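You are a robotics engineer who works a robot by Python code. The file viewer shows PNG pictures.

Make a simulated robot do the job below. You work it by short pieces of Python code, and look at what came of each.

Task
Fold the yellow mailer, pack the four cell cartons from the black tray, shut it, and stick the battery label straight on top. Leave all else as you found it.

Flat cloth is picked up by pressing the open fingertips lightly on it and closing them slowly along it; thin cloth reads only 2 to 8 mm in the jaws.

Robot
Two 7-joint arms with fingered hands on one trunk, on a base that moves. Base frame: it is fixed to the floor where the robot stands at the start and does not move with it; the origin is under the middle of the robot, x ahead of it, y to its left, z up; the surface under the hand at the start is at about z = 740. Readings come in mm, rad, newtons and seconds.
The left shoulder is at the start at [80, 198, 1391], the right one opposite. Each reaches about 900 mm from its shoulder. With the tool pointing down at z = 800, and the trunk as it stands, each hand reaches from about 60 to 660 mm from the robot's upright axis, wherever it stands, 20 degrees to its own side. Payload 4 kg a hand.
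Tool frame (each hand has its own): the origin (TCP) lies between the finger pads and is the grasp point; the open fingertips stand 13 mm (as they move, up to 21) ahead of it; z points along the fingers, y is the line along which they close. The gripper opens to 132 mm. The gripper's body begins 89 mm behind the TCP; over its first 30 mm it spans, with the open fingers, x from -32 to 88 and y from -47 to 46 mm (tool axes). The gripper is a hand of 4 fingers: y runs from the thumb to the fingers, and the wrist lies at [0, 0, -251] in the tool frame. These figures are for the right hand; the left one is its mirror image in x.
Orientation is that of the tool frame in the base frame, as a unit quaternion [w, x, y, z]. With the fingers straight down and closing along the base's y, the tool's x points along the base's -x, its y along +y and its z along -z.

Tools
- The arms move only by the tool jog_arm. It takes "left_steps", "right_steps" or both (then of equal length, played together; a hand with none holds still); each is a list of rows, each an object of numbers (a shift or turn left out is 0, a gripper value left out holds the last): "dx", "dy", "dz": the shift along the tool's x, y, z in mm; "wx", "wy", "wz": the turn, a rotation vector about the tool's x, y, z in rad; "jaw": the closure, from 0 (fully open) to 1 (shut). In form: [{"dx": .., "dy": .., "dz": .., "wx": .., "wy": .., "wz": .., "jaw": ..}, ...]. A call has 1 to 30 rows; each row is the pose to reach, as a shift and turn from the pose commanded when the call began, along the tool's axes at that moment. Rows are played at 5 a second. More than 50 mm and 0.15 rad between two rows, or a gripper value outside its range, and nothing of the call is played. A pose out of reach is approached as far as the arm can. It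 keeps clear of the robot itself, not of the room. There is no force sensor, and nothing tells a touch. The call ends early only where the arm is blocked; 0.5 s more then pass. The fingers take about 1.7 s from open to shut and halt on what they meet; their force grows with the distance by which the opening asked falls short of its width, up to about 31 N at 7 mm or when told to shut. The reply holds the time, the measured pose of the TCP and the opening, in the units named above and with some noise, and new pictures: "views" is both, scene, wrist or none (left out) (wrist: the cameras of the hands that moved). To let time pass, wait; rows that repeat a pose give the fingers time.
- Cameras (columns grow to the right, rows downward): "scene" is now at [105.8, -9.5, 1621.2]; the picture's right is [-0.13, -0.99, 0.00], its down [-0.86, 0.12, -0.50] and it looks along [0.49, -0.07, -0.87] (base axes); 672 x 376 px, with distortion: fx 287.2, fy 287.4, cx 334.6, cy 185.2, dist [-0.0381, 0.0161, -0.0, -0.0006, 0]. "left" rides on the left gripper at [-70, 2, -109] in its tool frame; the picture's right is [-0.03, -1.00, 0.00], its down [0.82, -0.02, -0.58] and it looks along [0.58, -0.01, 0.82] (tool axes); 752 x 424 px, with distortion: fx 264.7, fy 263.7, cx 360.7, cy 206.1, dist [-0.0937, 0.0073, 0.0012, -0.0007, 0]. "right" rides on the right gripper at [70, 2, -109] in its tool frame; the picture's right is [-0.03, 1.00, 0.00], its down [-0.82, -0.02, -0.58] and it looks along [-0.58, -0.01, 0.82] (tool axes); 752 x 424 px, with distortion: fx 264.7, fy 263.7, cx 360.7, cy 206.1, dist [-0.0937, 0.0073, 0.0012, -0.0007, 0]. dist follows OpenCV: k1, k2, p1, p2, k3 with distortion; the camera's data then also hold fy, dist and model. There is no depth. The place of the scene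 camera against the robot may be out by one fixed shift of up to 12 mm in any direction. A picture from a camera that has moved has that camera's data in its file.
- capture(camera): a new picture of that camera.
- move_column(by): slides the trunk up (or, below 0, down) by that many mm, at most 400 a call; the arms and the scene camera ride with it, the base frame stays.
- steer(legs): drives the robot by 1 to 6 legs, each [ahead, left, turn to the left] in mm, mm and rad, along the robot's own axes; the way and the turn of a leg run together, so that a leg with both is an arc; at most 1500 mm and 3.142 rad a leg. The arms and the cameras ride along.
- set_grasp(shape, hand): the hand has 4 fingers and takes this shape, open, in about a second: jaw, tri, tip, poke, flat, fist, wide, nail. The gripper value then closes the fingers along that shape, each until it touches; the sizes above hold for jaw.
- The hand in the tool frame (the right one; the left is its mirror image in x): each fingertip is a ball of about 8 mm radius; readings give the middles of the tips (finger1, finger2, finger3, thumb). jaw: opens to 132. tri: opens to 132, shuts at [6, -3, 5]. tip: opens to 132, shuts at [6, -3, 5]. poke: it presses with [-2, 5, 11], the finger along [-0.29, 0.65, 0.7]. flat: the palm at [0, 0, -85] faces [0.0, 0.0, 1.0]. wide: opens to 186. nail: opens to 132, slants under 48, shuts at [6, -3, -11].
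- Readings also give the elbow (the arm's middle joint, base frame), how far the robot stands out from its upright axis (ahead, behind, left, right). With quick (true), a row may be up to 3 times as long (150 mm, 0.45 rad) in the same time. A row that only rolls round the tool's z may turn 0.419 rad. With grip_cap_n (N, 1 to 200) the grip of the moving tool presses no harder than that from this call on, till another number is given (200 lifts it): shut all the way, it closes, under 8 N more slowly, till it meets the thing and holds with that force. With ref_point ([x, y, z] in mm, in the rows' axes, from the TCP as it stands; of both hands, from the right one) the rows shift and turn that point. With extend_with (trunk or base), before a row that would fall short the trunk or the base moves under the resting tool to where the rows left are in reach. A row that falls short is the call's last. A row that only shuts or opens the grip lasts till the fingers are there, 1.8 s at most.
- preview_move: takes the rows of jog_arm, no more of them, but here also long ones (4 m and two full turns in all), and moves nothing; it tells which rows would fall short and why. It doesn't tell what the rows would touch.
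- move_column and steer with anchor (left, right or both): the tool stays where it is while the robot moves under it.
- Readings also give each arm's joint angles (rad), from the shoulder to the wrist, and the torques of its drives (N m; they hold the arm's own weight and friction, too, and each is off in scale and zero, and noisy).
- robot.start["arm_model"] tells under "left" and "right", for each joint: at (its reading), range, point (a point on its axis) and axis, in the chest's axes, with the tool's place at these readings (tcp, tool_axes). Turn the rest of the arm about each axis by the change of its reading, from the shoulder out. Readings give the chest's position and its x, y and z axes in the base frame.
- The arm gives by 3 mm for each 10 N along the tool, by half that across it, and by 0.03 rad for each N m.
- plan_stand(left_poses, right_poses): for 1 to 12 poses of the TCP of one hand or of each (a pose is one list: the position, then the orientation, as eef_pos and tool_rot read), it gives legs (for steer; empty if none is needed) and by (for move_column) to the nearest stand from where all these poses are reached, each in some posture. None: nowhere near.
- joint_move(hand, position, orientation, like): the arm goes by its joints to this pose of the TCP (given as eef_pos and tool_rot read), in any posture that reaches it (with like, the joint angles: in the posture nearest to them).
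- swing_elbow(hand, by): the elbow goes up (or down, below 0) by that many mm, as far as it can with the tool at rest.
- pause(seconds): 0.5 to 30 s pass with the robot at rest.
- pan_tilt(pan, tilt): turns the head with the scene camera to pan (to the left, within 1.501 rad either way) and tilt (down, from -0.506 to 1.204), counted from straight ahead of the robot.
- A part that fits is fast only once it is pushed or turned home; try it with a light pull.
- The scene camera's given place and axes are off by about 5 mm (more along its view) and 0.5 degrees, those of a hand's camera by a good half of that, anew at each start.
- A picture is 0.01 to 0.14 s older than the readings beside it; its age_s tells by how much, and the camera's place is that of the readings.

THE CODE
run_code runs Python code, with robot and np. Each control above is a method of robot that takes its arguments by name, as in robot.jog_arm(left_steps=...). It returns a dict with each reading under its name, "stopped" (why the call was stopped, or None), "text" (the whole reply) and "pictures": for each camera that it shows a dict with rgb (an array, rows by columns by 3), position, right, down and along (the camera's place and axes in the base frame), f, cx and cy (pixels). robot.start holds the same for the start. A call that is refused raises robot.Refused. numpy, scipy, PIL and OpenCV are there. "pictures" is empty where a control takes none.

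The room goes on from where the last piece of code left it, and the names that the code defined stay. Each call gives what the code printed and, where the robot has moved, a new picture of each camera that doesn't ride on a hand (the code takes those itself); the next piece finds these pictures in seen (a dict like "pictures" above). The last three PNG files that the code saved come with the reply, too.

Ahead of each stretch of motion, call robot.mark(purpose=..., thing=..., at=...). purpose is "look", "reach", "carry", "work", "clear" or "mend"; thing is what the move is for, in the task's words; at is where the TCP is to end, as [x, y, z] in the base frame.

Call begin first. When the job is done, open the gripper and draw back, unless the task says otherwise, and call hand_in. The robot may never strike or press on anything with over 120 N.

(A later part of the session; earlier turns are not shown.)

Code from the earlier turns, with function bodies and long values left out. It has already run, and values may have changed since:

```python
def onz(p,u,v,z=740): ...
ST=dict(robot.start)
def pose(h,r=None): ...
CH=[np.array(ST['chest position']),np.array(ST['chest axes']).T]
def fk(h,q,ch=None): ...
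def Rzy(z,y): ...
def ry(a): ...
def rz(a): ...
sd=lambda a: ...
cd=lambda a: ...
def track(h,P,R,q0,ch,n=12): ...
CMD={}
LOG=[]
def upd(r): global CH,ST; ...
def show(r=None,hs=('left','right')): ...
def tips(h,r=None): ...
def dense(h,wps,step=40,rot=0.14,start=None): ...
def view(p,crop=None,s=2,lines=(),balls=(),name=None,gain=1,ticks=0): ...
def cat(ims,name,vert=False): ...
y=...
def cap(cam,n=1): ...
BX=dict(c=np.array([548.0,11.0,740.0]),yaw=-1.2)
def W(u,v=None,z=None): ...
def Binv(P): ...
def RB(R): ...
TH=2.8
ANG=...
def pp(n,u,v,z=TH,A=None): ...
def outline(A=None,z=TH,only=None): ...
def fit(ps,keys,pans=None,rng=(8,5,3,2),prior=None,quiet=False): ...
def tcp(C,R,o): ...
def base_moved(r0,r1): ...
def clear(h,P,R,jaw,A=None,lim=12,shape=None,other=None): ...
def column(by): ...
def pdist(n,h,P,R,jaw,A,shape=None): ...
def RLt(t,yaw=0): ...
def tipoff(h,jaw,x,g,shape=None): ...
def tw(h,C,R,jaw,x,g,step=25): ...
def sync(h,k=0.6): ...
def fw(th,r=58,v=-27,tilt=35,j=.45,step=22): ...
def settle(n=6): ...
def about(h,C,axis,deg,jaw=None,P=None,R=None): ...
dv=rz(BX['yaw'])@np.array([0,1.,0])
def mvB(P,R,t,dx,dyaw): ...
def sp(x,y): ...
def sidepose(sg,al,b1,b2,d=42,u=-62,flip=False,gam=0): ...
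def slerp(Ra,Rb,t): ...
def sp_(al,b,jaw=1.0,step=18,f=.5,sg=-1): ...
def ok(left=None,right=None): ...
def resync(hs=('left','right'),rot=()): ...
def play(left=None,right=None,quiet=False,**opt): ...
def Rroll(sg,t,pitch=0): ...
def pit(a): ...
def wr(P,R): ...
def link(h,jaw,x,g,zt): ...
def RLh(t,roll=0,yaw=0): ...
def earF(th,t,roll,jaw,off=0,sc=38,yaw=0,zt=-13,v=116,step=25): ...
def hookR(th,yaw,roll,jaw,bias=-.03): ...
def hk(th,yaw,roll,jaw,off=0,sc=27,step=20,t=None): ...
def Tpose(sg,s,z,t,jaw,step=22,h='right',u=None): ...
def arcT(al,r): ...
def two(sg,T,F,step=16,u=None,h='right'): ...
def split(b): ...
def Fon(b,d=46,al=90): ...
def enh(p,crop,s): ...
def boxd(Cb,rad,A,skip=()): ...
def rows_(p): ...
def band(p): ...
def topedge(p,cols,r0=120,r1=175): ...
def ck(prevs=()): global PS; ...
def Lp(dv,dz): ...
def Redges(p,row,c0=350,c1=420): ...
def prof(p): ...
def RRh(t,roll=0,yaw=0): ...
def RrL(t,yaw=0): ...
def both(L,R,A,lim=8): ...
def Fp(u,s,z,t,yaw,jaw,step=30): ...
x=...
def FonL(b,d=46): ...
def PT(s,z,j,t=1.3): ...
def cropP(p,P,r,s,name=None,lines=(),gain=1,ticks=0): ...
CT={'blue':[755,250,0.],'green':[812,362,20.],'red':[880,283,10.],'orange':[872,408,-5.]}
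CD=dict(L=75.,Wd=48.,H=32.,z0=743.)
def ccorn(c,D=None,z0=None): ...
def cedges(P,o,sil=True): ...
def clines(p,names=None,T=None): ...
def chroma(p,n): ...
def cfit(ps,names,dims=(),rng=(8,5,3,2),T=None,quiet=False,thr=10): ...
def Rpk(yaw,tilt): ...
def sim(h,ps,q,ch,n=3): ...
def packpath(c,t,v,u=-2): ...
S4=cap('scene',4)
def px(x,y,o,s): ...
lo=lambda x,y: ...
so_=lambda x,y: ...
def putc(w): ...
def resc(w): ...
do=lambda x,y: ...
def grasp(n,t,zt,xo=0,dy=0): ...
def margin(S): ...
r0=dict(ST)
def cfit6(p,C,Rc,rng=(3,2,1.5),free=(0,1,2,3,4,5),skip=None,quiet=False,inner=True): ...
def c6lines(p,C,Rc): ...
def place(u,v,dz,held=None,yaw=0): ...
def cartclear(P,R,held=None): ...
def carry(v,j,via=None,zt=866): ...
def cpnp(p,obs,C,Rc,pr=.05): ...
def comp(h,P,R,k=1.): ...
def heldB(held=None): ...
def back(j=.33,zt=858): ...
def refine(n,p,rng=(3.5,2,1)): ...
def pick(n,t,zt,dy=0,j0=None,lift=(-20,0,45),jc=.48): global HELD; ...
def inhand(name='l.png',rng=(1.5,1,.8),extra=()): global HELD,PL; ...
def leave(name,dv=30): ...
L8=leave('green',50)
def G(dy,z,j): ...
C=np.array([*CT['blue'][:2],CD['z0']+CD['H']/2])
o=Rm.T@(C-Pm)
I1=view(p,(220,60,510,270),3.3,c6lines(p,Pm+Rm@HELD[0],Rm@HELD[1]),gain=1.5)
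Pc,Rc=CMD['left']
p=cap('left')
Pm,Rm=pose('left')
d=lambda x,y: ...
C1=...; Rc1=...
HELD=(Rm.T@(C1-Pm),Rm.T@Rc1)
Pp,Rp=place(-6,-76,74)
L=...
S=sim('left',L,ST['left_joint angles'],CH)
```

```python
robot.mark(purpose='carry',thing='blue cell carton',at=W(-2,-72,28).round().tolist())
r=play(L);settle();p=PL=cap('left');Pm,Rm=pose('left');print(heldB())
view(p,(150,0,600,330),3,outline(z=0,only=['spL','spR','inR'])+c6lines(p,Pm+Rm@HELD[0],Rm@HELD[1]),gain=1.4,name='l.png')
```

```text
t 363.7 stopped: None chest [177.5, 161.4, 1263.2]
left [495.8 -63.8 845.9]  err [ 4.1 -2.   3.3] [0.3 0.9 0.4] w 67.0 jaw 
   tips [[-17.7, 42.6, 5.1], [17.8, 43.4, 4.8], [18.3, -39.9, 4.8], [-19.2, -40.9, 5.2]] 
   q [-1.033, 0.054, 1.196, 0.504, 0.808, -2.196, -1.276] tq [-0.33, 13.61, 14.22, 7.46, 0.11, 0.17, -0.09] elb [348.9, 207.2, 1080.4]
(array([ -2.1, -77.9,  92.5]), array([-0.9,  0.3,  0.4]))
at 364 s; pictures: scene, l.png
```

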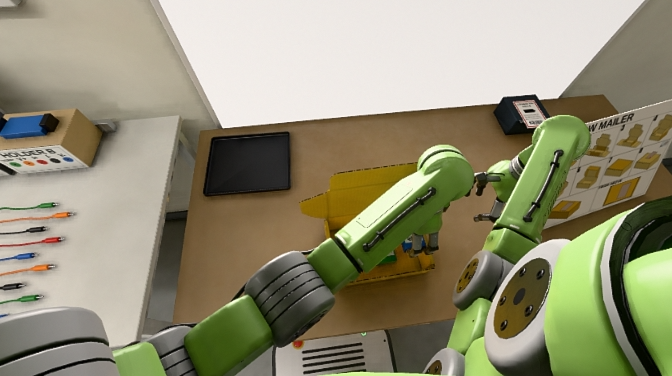

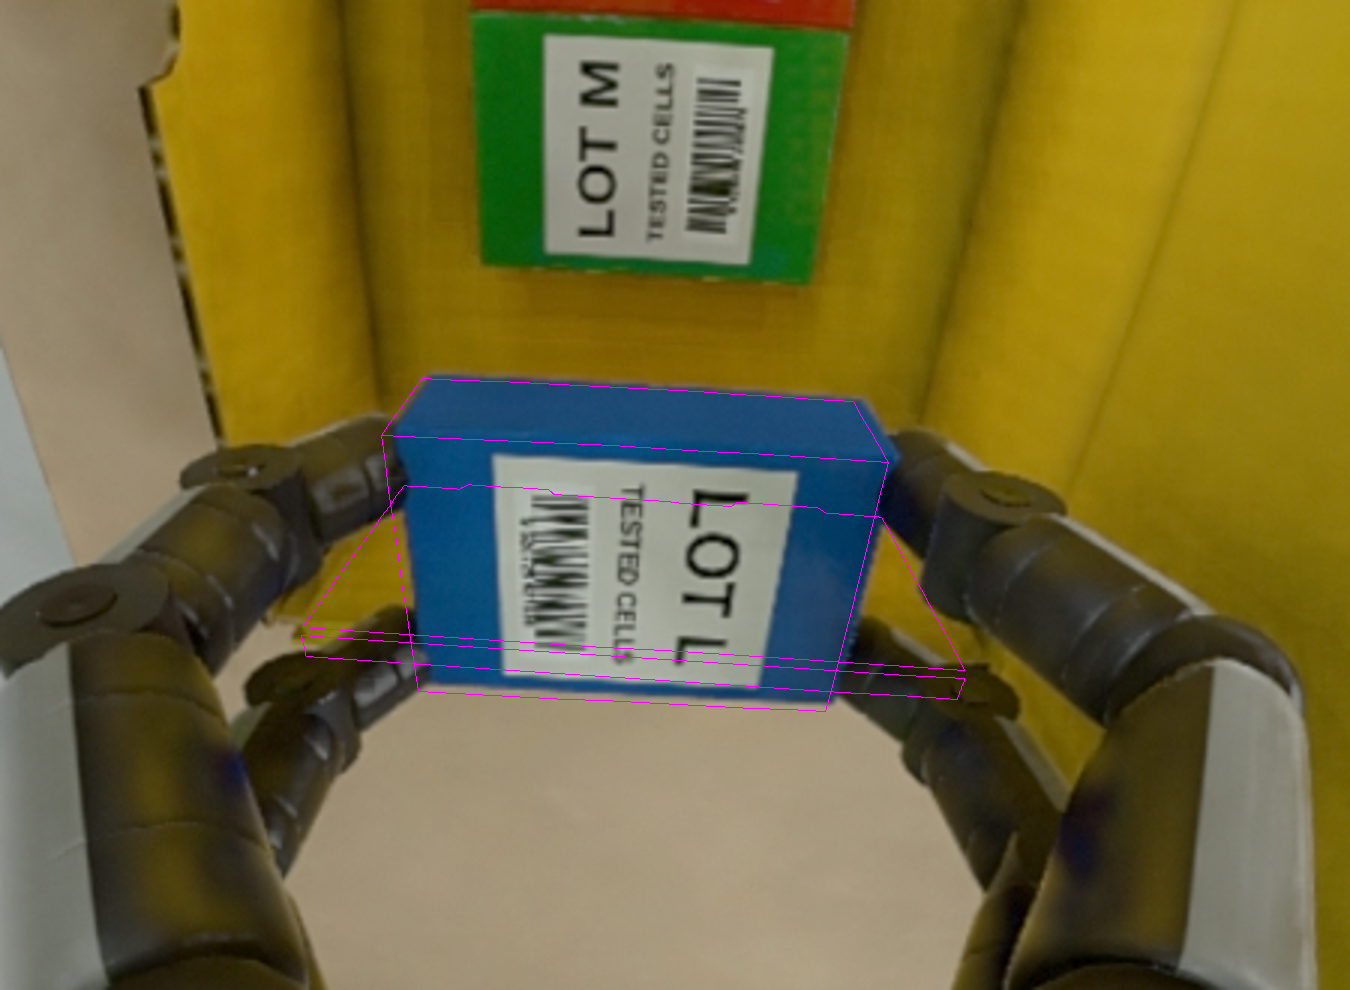

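```python
d=lambda x,y:px(x,y,(150,0),3)
C1,Rc1=cpnp(p,[(0,d(428,375)),(3,d(864,399)),(4,d(396,431)),(7,d(901,457)),(5,d(428,681)),(6,d(836,704))],Pm+Rm@HELD[0],Rm@HELD[1],pr=.3)
HELD=(Rm.T@(C1-Pm),Rm.T@Rc1);print(HELD[0],heldB())
e=Binv([onz(p,*d(483,265),767.6),onz(p,*d(809,284),767.6)]);print(e.round(1))
vt=e[:,1].min()-25-.3
w=[(*comp('left',*place(-2.5,v,dz),.9),.56,st) for v,dz,st in ((vt-5,28,25),(vt-4.5,6,12),(vt-1,1.5,12),(vt,0,12))]
L=dense('left',w);ok(L);print(clear('left',*L[-1][:2],.36,ANG,12))
robot.mark(purpose='carry',thing='blue cell carton',at=L[-1][0].round().tolist())
r=play(L);settle();print(heldB())
p=cap('left');Pm,Rm=pose('left')
view(p,(150,0,600,290),3,c6lines(p,Pm+Rm@HELD[0],Rm@HELD[1]),gain=1.4,name='l.png')
```

```text
pnp [ 1.8  0.8 -1. ] [ 0.8  0.5 -0.2] 1.4
[ 0.083 -0.518 14.341] (array([ -0.3, -77.2,  91.6]), array([-1.3,  1.1,  0.2]))
[[-39.3 -44.8  27.6]
 [ 33.6 -44.3  27.6]]
every row is in reach
left fingertips at the last pose, as now bent (base frame): [[449.0, -40.0, 764.0], [449.0, -76.0, 765.0], [533.0, -73.0, 764.0], [533.0, -36.0, 763.0]]
['base:F-d(in) 10', 'base:T-d(in) 10', 'front:F-m(in) 9']
t 365.4 stopped: None chest [177.5, 161.5, 1263.2]
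left [492.4 -57.2 770.1]  err [ 2.9 -2.5  3.5] [-0.3  0.6  0.5] w 67.0 jaw 
   tips [[-17.7, 42.6, 5.1], [17.8, 43.4, 4.8], [18.3, -39.9, 4.8], [-19.2, -40.9, 5.2]] 
   q [-1.035, 0.002, 1.03, 0.595, 0.661, -1.948, -1.421] tq [-0.97, 13.33, 13.51, 6.76, 0.13, 0.19, -0.09] elb [344.1, 218.3, 1039.4]
(array([ -3.3, -71. ,  15.8]), array([ 0.2, -0.6,  0.2]))
at 365 s; pictures: scene, l.png
```

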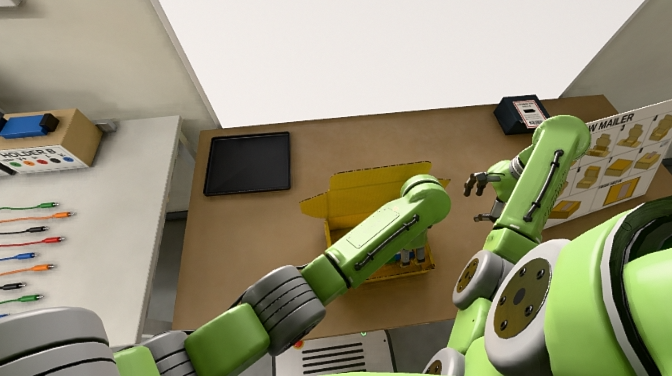

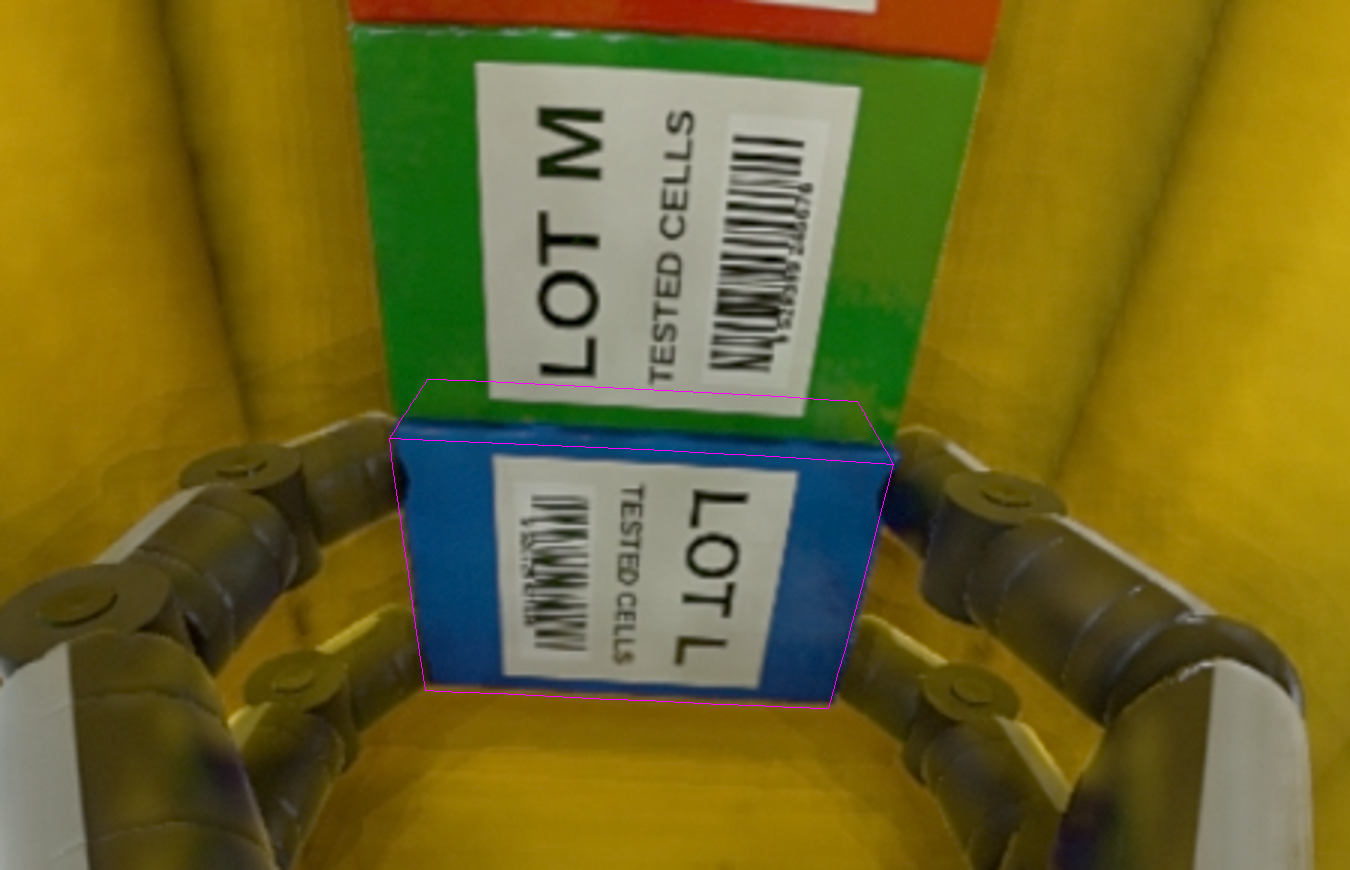

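```python
ANG.update(front=84,back=86,lid=2,tuck=0,dustL=1,dustR=0,earBL=90)
SG={'left':1,'right':-1}
def A_(**k):
    A=dict(ANG)
    if 'dust' in k: k['dustL']=k['dustR']=k.pop('dust')
    A.update(k);return A
def Rs(h,t,yaw=0,roll=0):
    """closing along u, wrist outward by t; yaw and roll bring the wrist toward the robot; returns R (left: camera below, right: camera above)"""
    sg=SG[h];z=np.array([0,-sg*sd(t),-cd(t)]);R=Rzy(z,(-1,0,0)) if h=='left' else Rzy(z,(1,0,0))
    return RB(ry(-roll)@rz(sg*yaw)@R)
GR={'left':-1,'right':1}   # tool-y sign of the rear pair
def up(h,jaw,rear=True): return tipoff(h,jaw,18,GR[h]*(1 if rear else -1))
for h in SG: print(h,Rs(h,45)@[18,0,0],Rs(h,45)@up(h,.5),Rs(h,45,20,0)[:,2],Rs(h,45,0,20)[:,2])
def onT(h,r,s,A,off=9.4): return W(pp('tuck',298+r,SG[h]*s,TH/2-off,A))
def onD(h,a,r,A,off=9.4): return W(pp('dustL' if h=='left' else 'dustR',149.5+a,SG[h]*(110+r),TH/2-off,A))
def onL(h,a,s,A,off=9.4): return W(pp('lid',149.5+a,SG[h]*s,TH/2-off,A))
def jw(w): return 1-w/132
def K(h,C,R,w,A,st=25,j=None): return (tcp(C,R,up(h,jw(w))),R,jw(w) if j is None else j,st,A)
def stA(h,t=45):
    o=[];A=A_()
    o+=[K(h,onT(h,48,88,A,24)+Rs(h,t,0,10)@[0,0,-55],Rs(h,t,0,10),32,A,40),K(h,onT(h,48,88,A,24),Rs(h,t,0,10),32,A)]
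    o+=[K(h,onT(h,48,88,A),Rs(h,t,0,10),2.8,A,j=1.)]
    for f,l,ro in ((15,5,27),(30,7,42),(45,8,56)): A=A_(tuck=f,lid=l);o+=[K(h,onT(h,48,88,A),Rs(h,t,0,ro),2.8,A,j=1.)]
    for f,r,w in ((48,48,18),(62,47,32),(80,46,42),(98,45,46),(113,44,46)): A=A_(tuck=f,lid=7);o+=[K(h,onT(h,r,88,A),Rs(h,t,0,58),w,A)]
    return o
def stB(h,t=45,tk=44):
    o=[];A=A_(tuck=tk)
    o+=[K(h,onD(h,103,50,A,24)+Rs(h,t,10)@[0,0,-50],Rs(h,t,10),32,A,40),K(h,onD(h,103,50,A,24),Rs(h,t,10),32,A)]
    o+=[K(h,onD(h,103,50,A),Rs(h,t,10),2.8,A,j=1.)]
    for f,y in ((14,24),(28,37),(42,50)): A=A_(tuck=tk,dust=f);o+=[K(h,onD(h,103,50,A),Rs(h,t,y),2.8,A,j=1.)]
    for f,r,w,y in ((45,50,18,48),(56,48,34,40),(70,46,46,28),(84,43,48,16),(99,41,44,5)): A=A_(tuck=tk,dust=f);o+=[K(h,onD(h,103,r,A),Rs(h,t,y),w,A)]
    for l in (15,28,41,54): A=A_(tuck=tk,dust=99,lid=l);o+=[K(h,onD(h,103,41,A),Rs(h,t,5),36,A)]
    return o
for h in SG:
    for k in stA(h)+stB(h):
        print(h[0],Binv(k[0]).round(),round(k[2],2),clear(h,*k[:3],k[4],6))
```

```text
left [  0.132 -12.727  12.728] [ 41.167 -15.836   9.192] [ 0.249 -0.662 -0.707] [ 0.249 -0.705 -0.664]
right [-0.132 12.727 12.728] [40.829 16.689  9.192] [ 0.235  0.667 -0.707] [ 0.234  0.71  -0.664]
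l [ 83. 143. 295.] 0.76 []
l [ 90. 104. 257.] 0.76 []
l [ 90. 104. 260.] 1.0 ['tuck:F+d(in) -2', 'tuck:T+d(out) -1']
l [ 70. 104. 259.] 1.0 ['tuck:F+d(in) -2', 'tuck:T+d(out) -1']
l [ 54. 104. 255.] 1.0 ['tuck:F+d(in) -2', 'tuck:T+d(out) -1']
l [ 43. 104. 249.] 1.0 ['tuck:F+d(in) -2', 'tuck:T+d(out) -1']
l [ 41. 104. 241.] 0.86 ['tuck:T+d(out) 0']
l [ 30. 104. 226.] 0.76 ['tuck:T+d(out) 0']
l [ 21. 104. 208.] 0.68 ['tuck:T-d(in) -0']
l [ 19. 104. 192.] 0.65 ['tuck:T+d(out) -0']
l [ 21. 104. 181.] 0.65 ['tuck:T+d(out) -0']
l [ 75. 207. 203.] 0.76 []
l [ 81. 172. 168.] 0.76 []
l [ 81. 175. 168.] 1.0 ['dustL:F+d(in) -2', 'dustL:T+d(out) -1']
l [ 67. 172. 169.] 1.0 ['dustL:F+d(in) -2', 'dustL:T+d(out) -1']
l [ 52. 166. 169.] 1.0 ['dustL:F+d(in) -2', 'dustL:T+d(out) -1']
l [ 40. 157. 169.] 1.0 ['dustL:F+d(in) -2', 'dustL:T+d(out) -1']
l [ 33. 150. 169.] 0.86 ['dustL:T+d(out) -0']
l [ 21. 141. 170.] 0.74 ['dustL:T+d(out) 0']
l [ 10. 134. 170.] 0.65 ['dustL:T+d(out) 0']
l [  8. 131. 170.] 0.64 ['dustL:T+d(out) 0']
l [ 11. 126. 170.] 0.67 ['dustL:T+d(out) 0']
l [ -7. 127. 159.] 0.73 ['dustL:T+d(out) 0']
l [-26. 127. 143.] 0.73 ['dustL:T+d(out) 0']
l [-42. 127. 123.] 0.73 ['dustL:T+d(out) -0']
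l [-52. 127. 100.] 0.73 ['dustL:T+d(out) 0']
r [  83. -143.  295.] 0.76 []
r [  90. -104.  257.] 0.76 []
r [  90. -104.  260.] 1.0 ['tuck:F+d(out) -1', 'tuck:T+d(in) -2']
r [  70. -104.  259.] 1.0 ['tuck:F+d(out) -1', 'tuck:T+d(in) -2']
r [  54. -104.  255.] 1.0 ['tuck:F+d(out) -1', 'tuck:T+d(in) -2']
r [  43. -104.  249.] 1.0 ['tuck:F+d(out) -1', 'tuck:T+d(in) -2']
r [  41. -104.  241.] 0.86 ['tuck:F+d(out) 0']
r [  30. -104.  226.] 0.76 ['tuck:F+d(out) 0']
r [  21. -104.  208.] 0.68 ['tuck:F-d(in) -0']
r [  19. -104.  192.] 0.65 ['tuck:F+d(out) -0']
r [  21. -104.  181.] 0.65 ['tuck:F+d(out) -0']
r [  76. -207.  203.] 0.76 []
r [  82. -172.  168.] 0.76 []
r [  82. -174.  168.] 1.0 ['dustR:F+d(out) -1', 'dustR:T+d(in) -2']
r [  67. -172.  169.] 1.0 ['dustR:F+d(out) -1', 'dustR:T+d(in) -2']
r [  52. -166.  169.] 1.0 ['dustR:F+d(out) -1', 'dustR:T+d(in) -2']
r [  40. -157.  169.] 1.0 ['dustR:F+d(out) -1', 'dustR:T+d(in) -2']
r [  33. -150.  169.] 0.86 ['dustR:F+d(out) 0']
r [  21. -141.  170.] 0.74 ['dustR:F+d(out) -0']
r [  10. -134.  170.] 0.65 ['dustR:F+d(out) 0']
r [   8. -131.  170.] 0.64 ['dustR:F+d(out) 0']
r [  11. -126.  170.] 0.67 ['dustR:F+d(out) 0']
r [  -7. -127.  159.] 0.73 ['dustR:F+d(out) 0']
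r [ -26. -127.  143.] 0.73 ['dustR:F+d(out) 0']
r [ -42. -127.  123.] 0.73 ['dustR:F+d(out) 0']
r [ -52. -127.  100.] 0.73 ['dustR:F+d(out) 0']
at 365 s; pictures: none, as the robot has not moved
```

```python
def stA(h,t=45,s=92):
    o=[];A=A_()
    o+=[K(h,onT(h,46,s,A,24)+Rs(h,t,0,10)@[0,0,-55],Rs(h,t,0,10),32,A,40),K(h,onT(h,46,s,A,24),Rs(h,t,0,10),32,A)]
    o+=[K(h,onT(h,46,s,A),Rs(h,t,0,10),2.8,A,j=1.)]
    for f,l,ro in ((15,5,27),(30,7,42),(45,8,56)): A=A_(tuck=f,lid=l);o+=[K(h,onT(h,47,s,A),Rs(h,t,0,ro),2.8,A,j=1.)]
    for f,r,w in ((48,48,18),(62,47,32),(80,46,42),(98,45,46),(113,44,46)): A=A_(tuck=f,lid=7);o+=[K(h,onT(h,r,s,A),Rs(h,t,0,58),w,A)]
    return o
for cz,bx in ((1363,40),(1363,80),(1363,120),(1320,60),(1400,100)):
    ch=[np.array([bx,13,cz]),np.eye(3)];out=[]
    for h in SG:
        q=np.array(ST[h+'_joint angles']);q,e,_=track(h,*CMD[h][:1] and (CMD[h][0]+[0,0,100],CMD[h][1]),q,ch)
        ks=stA(h)+stB(h);ps=dense(h,[k[:4] for k in ks],start=(*fk(h,q,ch)[:2],.4));S=sim(h,ps,q,ch,2)
        print(cz,bx,h,'mg',round(margin(S),2),'min',S[:,:7].min(0).round(2),'max',S.max(0).round(2))
```

```text
1363 40 left mg 0.21 min [-0.5  -0.51 -0.27  0.7   0.77 -2.55 -2.97] max [ 0.42  0.46  1.31  2.31  1.86 -1.68 -1.94 60.6 ]
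1363 40 right mg -0.2 min [ 0.2  -0.92  1.08  0.34  1.07 -2.29 -0.75] max [ 0.41 -0.05  1.51  1.19  1.62 -1.32  0.79  0.06]
1363 80 left mg 0.05 min [-0.55 -0.67 -0.27  0.8   0.78 -2.7  -2.97] max [ 0.46  0.34  1.43  2.4   2.   -1.7  -1.88 63.47]
1363 80 right mg -0.36 min [ 0.22 -1.08  1.08  0.45  1.09 -2.33 -0.78] max [ 0.44 -0.26  1.63  1.31  1.65 -1.34  0.76  0.05]
1363 120 left mg -0.08 min [-0.61 -0.8  -0.42  0.91  0.77 -2.83 -2.97] max [ 0.51  0.37  1.53  2.48  2.13 -1.71 -1.8  63.62]
1363 120 right mg -0.4 min [ 0.24 -1.12  0.94  0.69  1.13 -2.45 -0.76] max [ 0.49 -0.43  1.63  1.53  1.73 -1.42  0.77  0.06]
1320 60 left mg 0.09 min [-0.52 -0.63 -0.37  0.69  0.85 -2.83 -2.97] max [ 0.44  0.28  1.49  2.48  2.15 -1.85 -1.71 47.89]
1320 60 right mg -0.3 min [ 0.21 -1.02  1.08  0.46  1.09 -2.48 -0.6 ] max [ 0.42 -0.19  1.63  1.4   1.73 -1.46  0.92  0.06]
1400 100 left mg 0.06 min [-0.58 -0.66 -0.31  0.88  0.71 -2.56 -2.97] max [ 0.48  0.16  1.36  2.36  1.85 -1.57 -1.92 74.64]
1400 100 right mg -0.36 min [ 0.23 -1.08  1.01  0.49  1.1  -2.25 -0.9 ] max [ 0.46 -0.3   1.58  1.28  1.67 -1.27  0.64  0.06]
at 365 s; pictures: none, as the robot has not moved
```

```python
def Rs(h,t,yaw=0,roll=0):
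    sg=SG[h];return RB(ry(-roll)@rz(sg*yaw)@Rzy(np.array([0,-sg*sd(t),-cd(t)]),(1,0,0)))
def up(h,jaw,rear=True): return tipoff(h,jaw,-18*SG[h],1 if rear else -1)
def Cg(h,A,r=46,a=126,v=25,extra=0,st=25,lift=0):
    """front pair on the tuck, rear pair on the lid top"""
    T=pp('tuck',298+r,v*SG[h],TH/2-9.4-extra-lift,A);F=pp('lid',149.5+a,v*SG[h],TH/2-9.4-lift,A);dv=F-T
    w=np.linalg.norm(dv)-16;ro=np.degrees(np.arctan2(dv[2],dv[0]));R=Rs(h,0,0,ro)
    return (tcp(W(F),R,tipoff(h,jw(w),0,1)),R,jw(w),st,A)
def stC(h='left'):
    o=[Cg(h,A_(tuck=44,dust=89,lid=54),lift=18)]
    for f,l in ((44,55),(60,57),(80,60),(100,63),(100,68),(98,73)): o+=[Cg(h,A_(tuck=f,dust=89,lid=l))]
    return o
for k in stC(): print(Binv(k[0]).round(),round(k[2],2),np.degrees(np.arccos(-k[1][2,2])).round(),clear('left',*k[:3],k[4],6),'tip',pp('tuck',365,0,0,k[4]).round(),pp('front',-150,0,TH,k[4]).round())
for cz,bx in ((1363,-40),(1363,-80),(1320,-40),(1320,-80),(1280,-80),(1320,-110)):
    ch=[np.array([bx,13,cz]),np.eye(3)];out=[]
    for h in SG:
        q=np.array(ST[h+'_joint angles']);q,e,_=track(h,CMD[h][0]+[0,0,100],CMD[h][1],q,ch)
        ks=([(W(0,90,150),Rpk(0,0),.5)] if h=='left' else [])+stA(h)+stB(h)+(stC() if h=='left' else []);ps=dense(h,[k[:4] for k in ks],start=(*fk(h,q,ch)[:2],.4));S=sim(h,ps,q,ch,2)
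        print(cz,bx,h,'mg',round(margin(S),2),'min',S[:,:7].min(0).round(2),'max',S.max(0).round(2))
```

```text
[-38.  25. 190.] 0.48 12.0 [] tip [-100.    0.  167.] [-82.   0.  75.]
[-45.  25. 172.] 0.58 10.0 ['lid:F-d(out) -0', 'tuck:T+d(out) -0'] tip [-101.    0.  164.] [-82.   0.  75.]
[-49.  25. 161.] 0.59 3.0 ['lid:F-d(out) -0', 'tuck:T-d(out) -0'] tip [-100.    0.  139.] [-82.   0.  75.]
[-51.  25. 147.] 0.62 19.0 ['lid:F+d(out) -0', 'tuck:T+d(out) 0'] tip [-90.   0. 111.] [-82.   0.  75.]
[-50.  25. 134.] 0.66 36.0 ['lid:F-d(out) -0', 'tuck:T-d(out) -0'] tip [-71.   0.  89.] [-82.   0.  75.]
[-54.  25. 122.] 0.66 41.0 ['lid:F-d(out) -0', 'tuck:T-d(out) 0'] tip [-72.   0.  76.] [-82.   0.  75.]
[-59.  25. 110.] 0.65 45.0 ['front:T+d(in) 3', 'lid:F-d(out) -0', 'tuck:T+d(out) -0'] tip [-74.   0.  63.] [-82.   0.  75.]
1363 -40 left mg 0.12 min [-0.67 -0.81  0.81  0.06 -0.36 -2.17 -1.88] max [ 0.36  0.41  1.57  0.94  1.59 -1.    1.23  0.08]
1363 -40 right mg 0.19 min [ 0.17 -0.53  0.72  0.19  1.04 -2.17 -0.71] max [ 0.35  0.44  1.36  1.02  1.57 -1.3   0.85  0.08]
1363 -80 left mg 0.32 min [-0.59 -0.63  0.42  0.06 -0.29 -2.14 -1.96] max [ 0.33  0.74  1.42  0.94  1.56 -1.    1.1   0.08]
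1363 -80 right mg 0.39 min [ 0.16 -0.33  0.28  0.13  1.01 -2.08 -0.7 ] max [ 0.32  0.82  1.29  0.95  1.55 -1.26  0.84  0.08]
1320 -40 left mg 0.05 min [-0.67 -0.87  0.93  0.06 -0.26 -2.32 -1.8 ] max [ 0.36  0.35  1.63  1.07  1.55 -1.12  1.23  0.06]
1320 -40 right mg 0.13 min [ 0.17 -0.59  0.89  0.17  1.04 -2.28 -0.59] max [ 0.35  0.38  1.5   1.05  1.58 -1.38  0.93  0.06]
1320 -80 left mg 0.27 min [-0.59 -0.68  0.66  0.06 -0.2  -2.29 -1.88] max [ 0.33  0.63  1.51  1.06  1.53 -1.13  1.18  0.08]
1320 -80 right mg 0.35 min [ 0.16 -0.38  0.56  0.12  1.03 -2.2  -0.58] max [ 0.32  0.68  1.39  0.98  1.53 -1.36  0.94  0.08]
1280 -80 left mg 0.25 min [-0.59 -0.69  0.81  0.06 -0.11 -2.44 -1.81] max [ 0.33  0.61  1.59  1.2   1.55 -1.27  1.29  0.08]
1280 -80 right mg 0.32 min [ 0.16 -0.41  0.72  0.1   1.04 -2.29 -0.47] max [ 0.32  0.64  1.5   1.    1.57 -1.41  1.02  0.08]
1320 -110 left mg 0.39 min [-0.54 -0.55  0.23  0.06 -0.16 -2.23 -1.95] max [ 0.32  0.95  1.47  1.04  1.51 -1.12  1.12  0.08]
1320 -110 right mg 0.5 min [ 0.15 -0.23 -0.01  0.1   1.02 -2.11 -0.57] max [ 0.31  1.1   1.41  0.94  1.52 -1.29  0.88  0.08]
at 365 s; pictures: none, as the robot has not moved
```

```python
P0,R0_=CMD['left']
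robot.mark(purpose='clear',thing='blue cell carton',at=(P0+[0,0,97]).round().tolist())
play([(P0+[0,0,-1],R0_,.44),(P0+[0,0,-1],R0_,.36),(P0+[0,0,-1],R0_,.36),(P0+[0,0,-1],R0_,.36)],grip_cap_n=200);settle()
r=column(98);resync();show();L9=cap('left');S5=cap('scene',3)
view(L9,(150,0,600,330),3,gain=1.4,name='l.png')
print(ST['robot x, y, heading'])
assert Binv(tips('left'))[:,2].min()>100
r0=dict(ST);x,y,hd=ST['robot x, y, heading'];dv=rz(-np.degrees(hd))@[-65-x,10-y,0]
robot.mark(purpose='reach',thing='tuck flap of the yellow mailer',at=(CMD['left'][0]+[-65-x,10-y,0]).round().tolist())
r=robot.steer(legs=[[float(dv[0]),float(dv[1]),float(0.01-hd)]]);upd(r);base_moved(r0,r);print(r['stopped'],r['robot x, y, heading']);settle();resync();show()
S6=cap('scene',3)
fit([S6],['x','y','yaw','lid'],['lid','tuck','dustL','dustR'],rng=(10,6,4,3))
view(S6,(180,20,450,250),4,outline(),name='s.png')
```

```text
t 367.0 stopped: None chest [177.5, 161.6, 1263.2]
left [492.9 -57.6 767.5]  err [ 3.4 -2.9  1.9] [-0.3  0.6  0.5] w 84.5 jaw 
   tips [[-17.9, 50.9, 4.7], [17.6, 50.3, 4.6], [17.9, -50.2, 4.9], [-18.8, -49.6, 5.6]] 
   q [-1.035, 0.005, 1.025, 0.593, 0.658, -1.943, -1.422] tq [-0.73, 12.5, 13.26, 7.13, 0.17, 0.14, -0.05] elb [344.1, 218.3, 1039.4]
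left resync [  3.1  -1.9 -85.6]
right resync [  0.5   0.  -88. ]
t 368.6 stopped: None chest [177.6, 163.0, 1261.4]
left [492.7 -55.  778.6]  err [0.1 1.6 0.6] [-0.2  0.6  0.5] w 84.5 jaw 
   tips [[-17.9, 50.9, 4.7], [17.6, 50.3, 4.6], [17.9, -50.2, 4.9], [-18.8, -49.6, 5.6]] 
   q [-1.035, 0.0, 1.031, 0.627, 0.686, -1.995, -1.395] tq [-0.79, 12.35, 13.26, 7.11, 0.22, 0.08, -0.06] elb [338.0, 220.6, 1036.0]
right [ 539.3 -252.5  858.8]  err [-1.3 -0.  -0.8] [-0.1  0.   0.5] w 53.0 jaw 
   tips [[18.5, 35.3, 5.5], [-17.8, 34.9, 5.7], [-17.8, -34.9, 6.1], [18.0, -34.7, 5.6]] 
   q [0.726, -0.52, 1.593, 0.744, 1.121, -2.499, 0.29] tq [1.09, 4.95, 9.38, 8.07, 0.35, 0.04, 0.02] elb [313.3, -90.3, 1068.6]
[175.4, 162.8, -0.013]
Traceback (most recent call last):
  File "code265", line 7, in <module>
    assert Binv(tips('left'))[:,2].min()>100
           ^^^^^^^^^^^^^^^^^^^^^^^^^^^^^^^^^
AssertionError
at 369 s; pictures: scene, l.png
```

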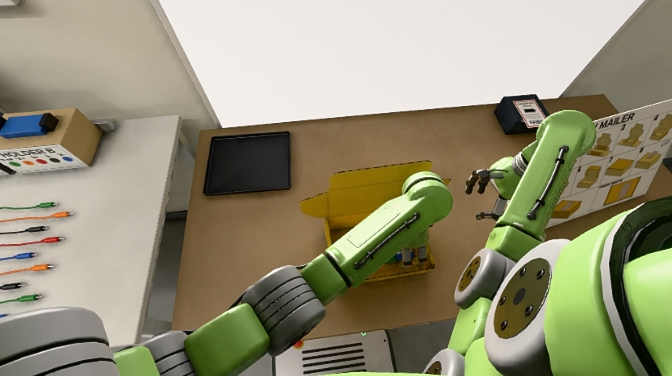

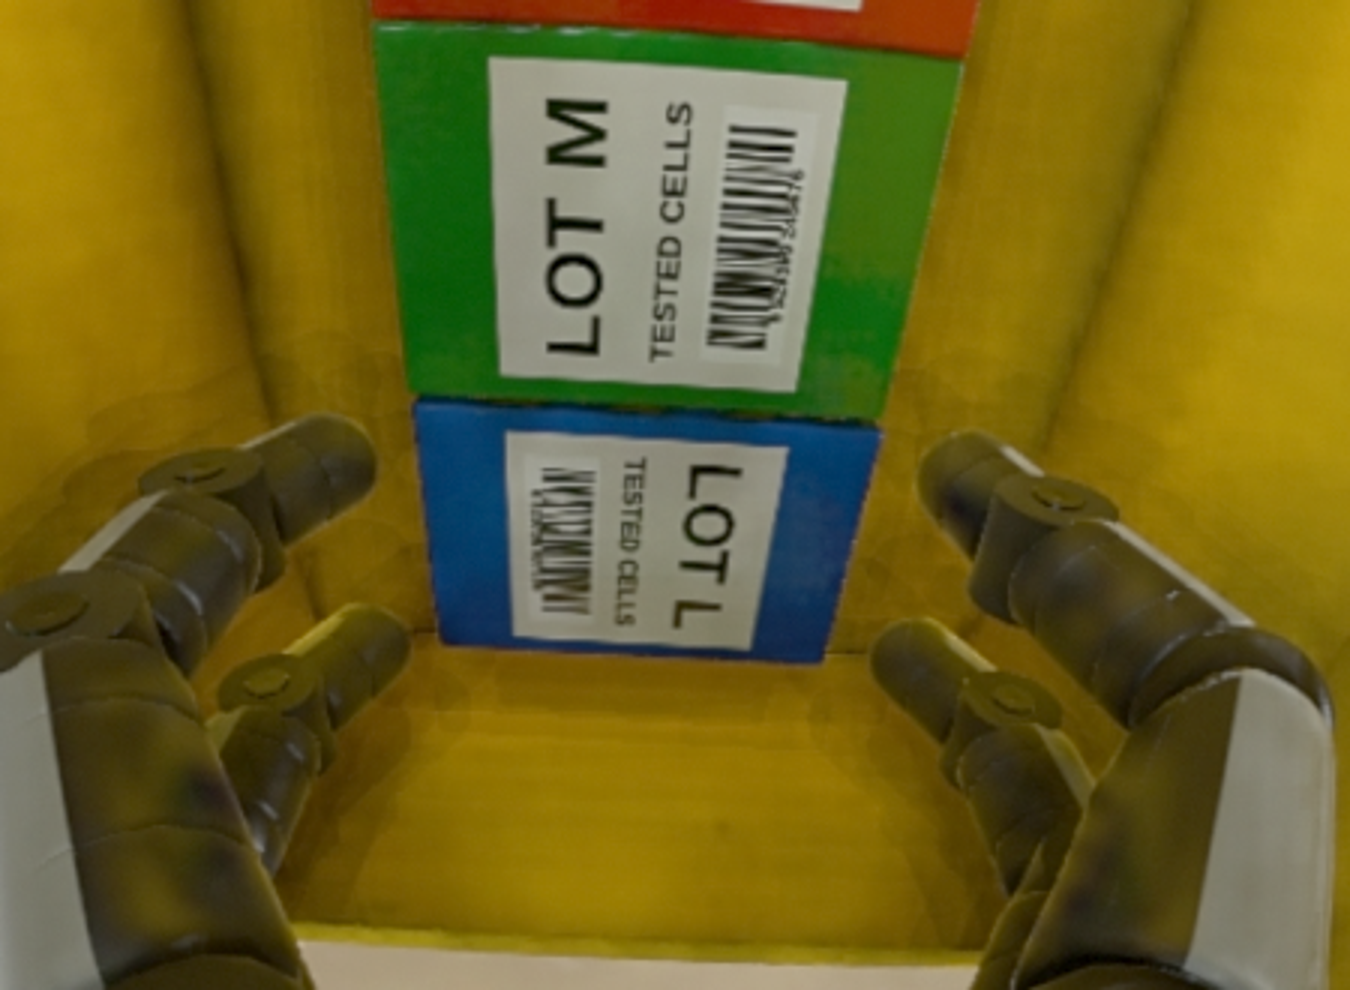

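```python
print(r['text']); print(r['stopped'])
print(LOG[-2]['text'][-500:])
```

```text
time_s: 368.6
left_eef_pos: [492.7, -55.0, 778.6]
left_tool_rot: [0.017, 0.72, -0.694, 0.009]
left_gripper_width: 84.5
left_shape: jaw
left_fingertips: [[-17.9, 50.9, 4.7], [17.6, 50.3, 4.6], [17.9, -50.2, 4.9], [-18.8, -49.6, 5.6]]
left_joint angles: [-1.035, 0.0, 1.031, 0.627, 0.686, -1.995, -1.395]
left_joint torques: [-0.79, 12.35, 13.26, 7.11, 0.22, 0.08, -0.06]
left_elbow: [338.0, 220.6, 1036.0]
right_eef_pos: [539.3, -252.5, 858.8]
right_tool_rot: [-0.061, 0.706, 0.703, 0.061]
right_gripper_width: 53.0
right_shape: jaw
right_fingertips: [[18.5, 35.3, 5.5], [-17.8, 34.9, 5.7], [-17.8, -34.9, 6.1], [18.0, -34.7, 5.6]]
right_joint angles: [0.726, -0.52, 1.593, 0.744, 1.121, -2.499, 0.29]
right_joint torques: [1.09, 4.95, 9.38, 8.07, 0.35, 0.04, 0.02]
right_elbow: [313.3, -90.3, 1068.6]
right hand out of reach, approached as far as the arm can: row 1
trunk travel left (down, up): [-672.0, 168.0]
robot x, y, heading: [175.4, 162.8, -0.013]
stands out: [438.0, 275.0, 289.0, 514.0]
chest position: [177.6, 163.0, 1261.4]
chest axes: [[0.9999, -0.0132, -0.0014], [0.0132, 0.9999, 0.0016], [0.0014, -0.0016, 1.0]]
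head pan, tilt: [-0.133, 1.049]
None
-0.511, 1.548, 0.764, 1.094, -2.466, 0.262]
right_joint torques: [1.06, 4.68, 9.27, 8.51, 0.32, 0.06, 0.02]
right_elbow: [311.9, -86.9, 1063.0]
left joints allow a turn about the tool's z of: [1.745, -4.538]
trunk travel left (down, up): [-677.0, 163.0]
robot x, y, heading: [175.4, 162.8, -0.013]
stands out: [438.0, 275.0, 289.0, 513.0]
chest position: [177.5, 161.6, 1263.2]
chest axes: [[0.9999, -0.0132, -0.0013], [0.0132, 0.9999, 0.0016], [0.0013, -0.0016, 1.0]]
head pan, tilt: [-0.133, 1.049]
at 369 s; pictures: none, as the robot has not moved
```

```python
P0,R0_=CMD['left']
L=dense('left',[(P0+[0,1,35],R0_,.38,35),(P0+[-4,12,72],R0_,.42,40),(P0+[-6,45,92],R0_,.45,40)])
print(sim('left',L,ST['left_joint angles'],CH).round(2));ok(L)
robot.mark(purpose='clear',thing='blue cell carton',at=L[-1][0].round().tolist())
play(L,quiet=True);L9=cap('left');S5=cap('scene',3)
view(L9,(150,0,600,330),3,gain=1.4,name='l.png')
assert Binv(tips('left'))[:,2].min()>100
r0=dict(ST);x,y,hd=ST['robot x, y, heading'];dv=rz(-np.degrees(hd))@[-65-x,10-y,0]
robot.mark(purpose='reach',thing='tuck flap of the yellow mailer',at=(CMD['left'][0]+[-65-x,10-y,0]).round().tolist())
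r=robot.steer(legs=[[float(dv[0]),float(dv[1]),float(0.01-hd)]]);upd(r);base_moved(r0,r);print(r['stopped'],r['robot x, y, heading']);settle();resync();show()
S6=cap('scene',3)
fit([S6],['x','y','yaw','lid'],['lid','tuck','dustL','dustR'],rng=(10,6,4,3))
view(S6,(180,20,450,250),4,outline(),name='s.png')
```

```text
[[-1.04 -0.01  1.08  0.63  0.71 -2.05 -1.37  0.02]
 [-1.04 -0.02  1.13  0.63  0.74 -2.11 -1.34  0.02]
 [-1.03 -0.09  1.27  0.64  0.82 -2.23 -1.27  0.  ]
 [-1.   -0.25  1.42  0.7   0.88 -2.33 -1.24  0.  ]]
every row is in reach
left fingertips at the last pose, as now bent (base frame): [[435.0, 5.0, 864.0], [437.0, -31.0, 866.0], [537.0, -27.0, 865.0], [536.0, 10.0, 863.0]]
None [-61.0, 6.7, 0.009]
left resync [-1.7  2.3 -1.7]
right resync [-2.1  2.2  0. ]
t 372.9 stopped: None chest [-61.6, 8.3, 1262.5]
left [ 250.3 -157.5  867.9]  err [-2.   1.  -0.3] [-0.2  0.4  0.6] w 71.8 jaw 
   tips [[-18.2, 44.8, 5.5], [17.4, 44.4, 5.4], [18.3, -44.7, 4.7], [-19.2, -43.4, 5.2]] 
   q [-0.995, -0.262, 1.428, 0.696, 0.881, -2.32, -1.234] tq [-0.33, 9.86, 13.06, 7.33, 0.23, 0.13, -0.1] elb [85.7, 104.3, 1068.4]
right [ 310.3 -398.4  858.4]  err [-0.8 -0.2 -1.2] [-0.1 -0.1  0.4] w 53.0 jaw 
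   tips [[18.5, 35.3, 5.5], [-17.8, 34.9, 5.7], [-17.8, -34.9, 6.1], [18.0, -34.7, 5.6]] 
   q [0.728, -0.518, 1.593, 0.744, 1.121, -2.499, 0.29] tq [0.65, 5.45, 9.1, 7.77, 0.32, 0.1, 0.03] elb [83.4, -242.5, 1065.5]
{'x': np.float64(493.0), 'y': np.float64(14.0), 'yaw': np.float64(0.9), 'lid': np.float64(5.1)} n 172 med 0.39
at 373 s; pictures: scene, l.png, s.png
```

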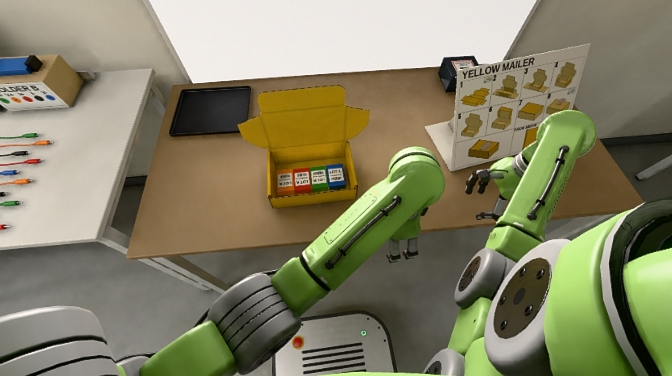

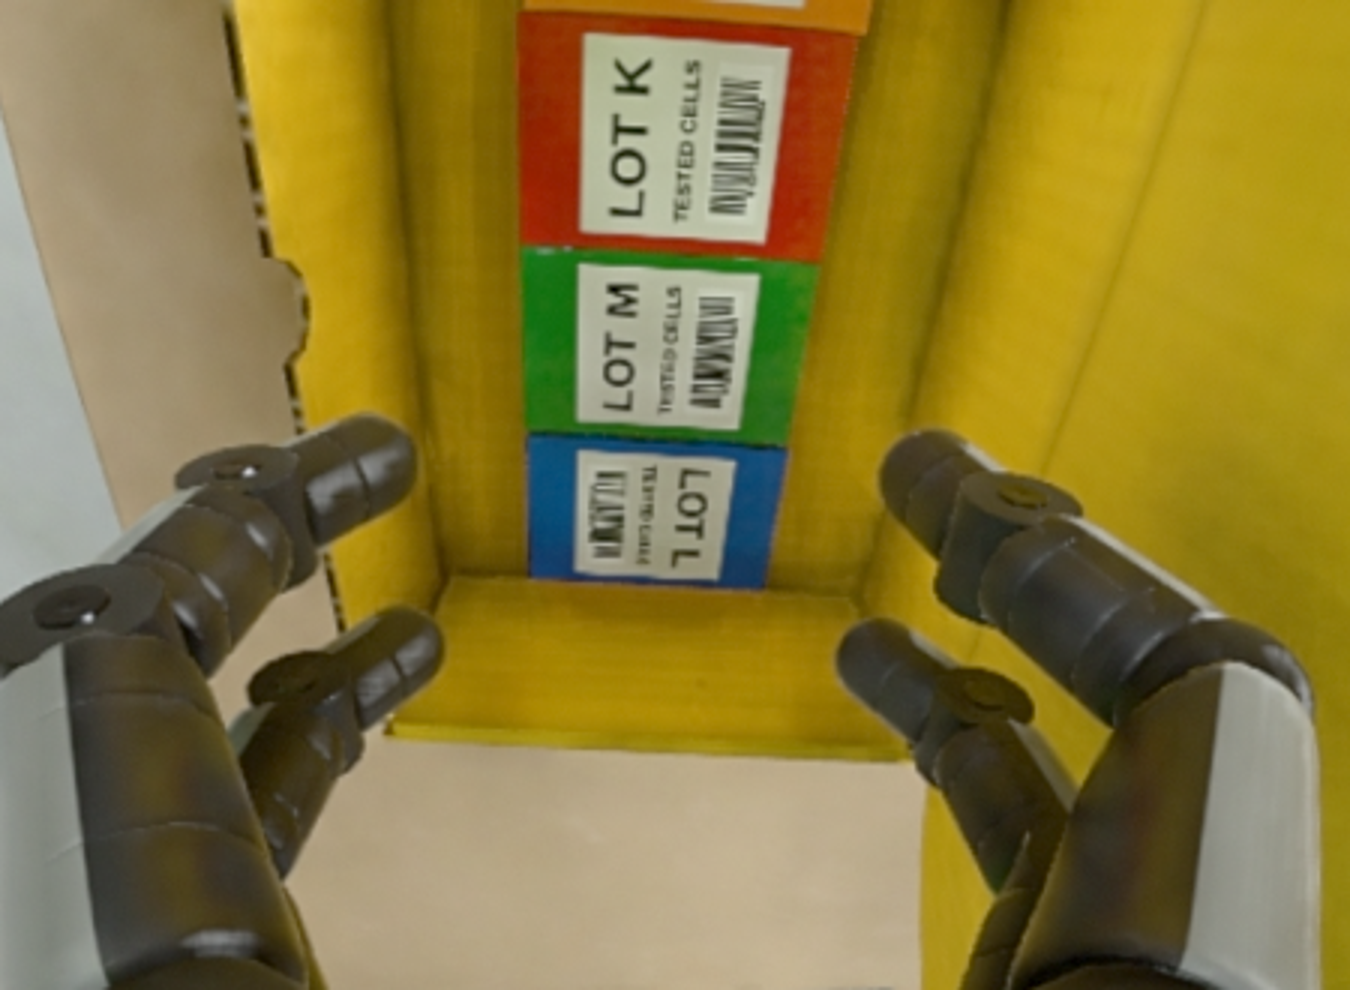

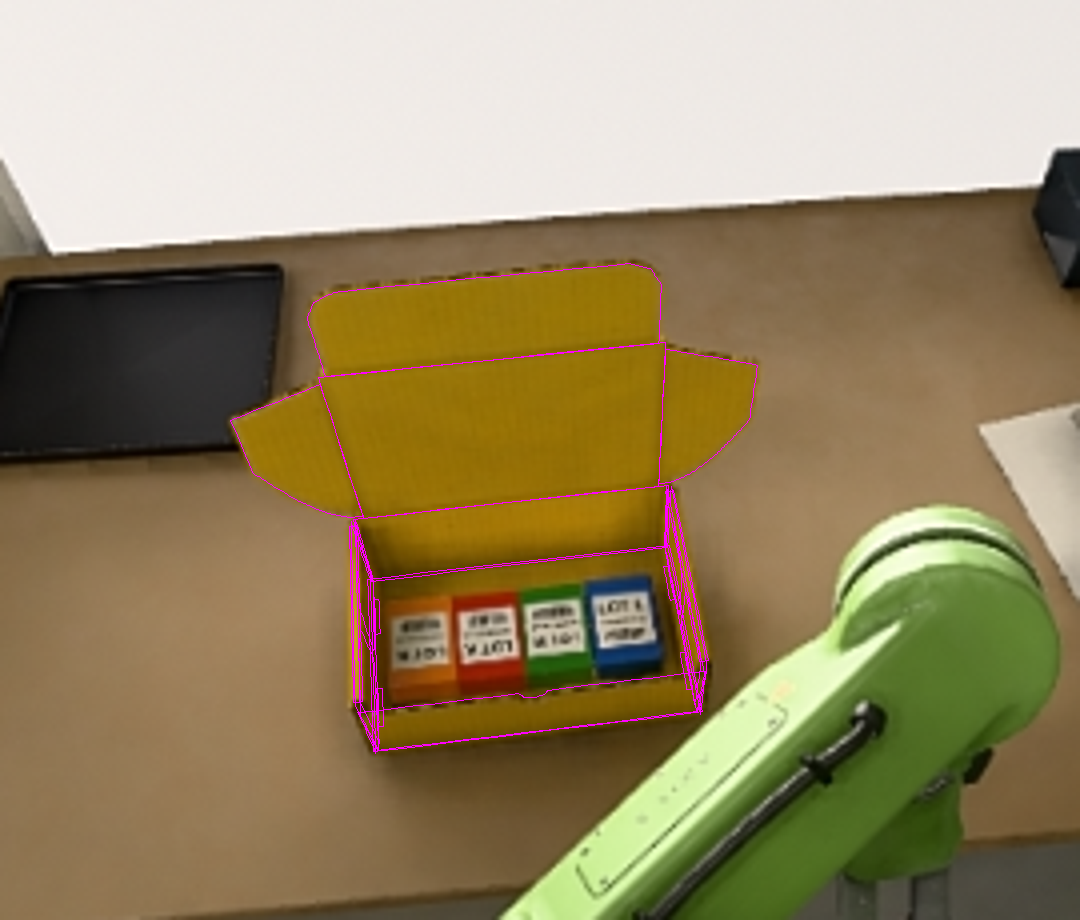

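```python
robot.mark(purpose='reach',thing='tuck flap of the yellow mailer',at=(CMD['left'][0]+[0,0,95]).round().tolist())
r=robot.move_column(by=95,anchor='right');upd(r);settle();resync();show();print(r['text'][-420:])
S7=cap('scene',3);Rr7=cap('right');Ll7=cap('left')
BX['c']=np.array([495.3,13.2,740.]);BX['yaw']=.7;ANG.update(back=86,lid=4)
fit([S7,S6,S4],['y','yaw','lid','tuck','dustL','dustR'],['lid','tuck','dustL','dustR'],rng=(8,5,3))
view(S7,(180,20,450,250),4,outline(),name='s.png')
cat([view(p,None,1.3,outline(),gain=1.2) for p in (Ll7,Rr7)],'l.png')
```

```text
left resync [ 0.  -0.5 51. ]
right resync [-0.5  0.  -1. ]
t 375.7 stopped: None chest [-60.6, 8.2, 1297.2]
left [ 250.7 -158.2  919.8]  err [-1.6  0.8  0.6] [-0.2  0.5  0.5] w 71.8 jaw 
   tips [[-18.2, 44.8, 5.5], [17.4, 44.4, 5.4], [18.3, -44.7, 4.7], [-19.2, -43.4, 5.2]] 
   q [-0.995, -0.272, 1.51, 0.632, 0.892, -2.332, -1.225] tq [-0.71, 10.09, 13.62, 7.19, 0.2, 0.08, -0.04] elb [86.3, 104.7, 1116.3]
right [ 310.7 -398.1  858.5]  err [ 0.1  0.1 -0.1] [-0.1  0.1  0.5] w 53.0 jaw 
   tips [[18.5, 35.3, 5.5], [-17.8, 34.9, 5.7], [-17.8, -34.9, 6.1], [18.0, -34.7, 5.6]] 
   q [0.728, -0.503, 1.491, 0.759, 1.018, -2.363, 0.178] tq [1.16, 5.06, 9.24, 8.28, 0.33, 0.02, 0.0] elb [76.7, -238.3, 1088.9]
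6, 9.24, 8.28, 0.33, 0.02, 0.0]
right_elbow: [76.7, -238.3, 1088.9]
right hand out of reach, approached as far as the arm can: row 1
trunk travel left (down, up): [-708.0, 132.0]
robot x, y, heading: [-61.0, 6.7, 0.009]
stands out: [437.0, 275.0, 315.0, 511.0]
chest position: [-60.6, 8.2, 1297.2]
chest axes: [[0.9999, 0.0101, -0.0013], [-0.0101, 0.9999, 0.0014], [0.0013, -0.0013, 1.0]]
head pan, tilt: [-0.133, 1.049]
{'y': np.float64(14.1), 'yaw': np.float64(0.7), 'lid': np.float64(5.6), 'tuck': np.float64(0.5), 'dustL': np.float64(4.8), 'dustR': np.float64(1.6)} n 497 med 0.4
at 376 s; pictures: scene, s.png, l.png
```

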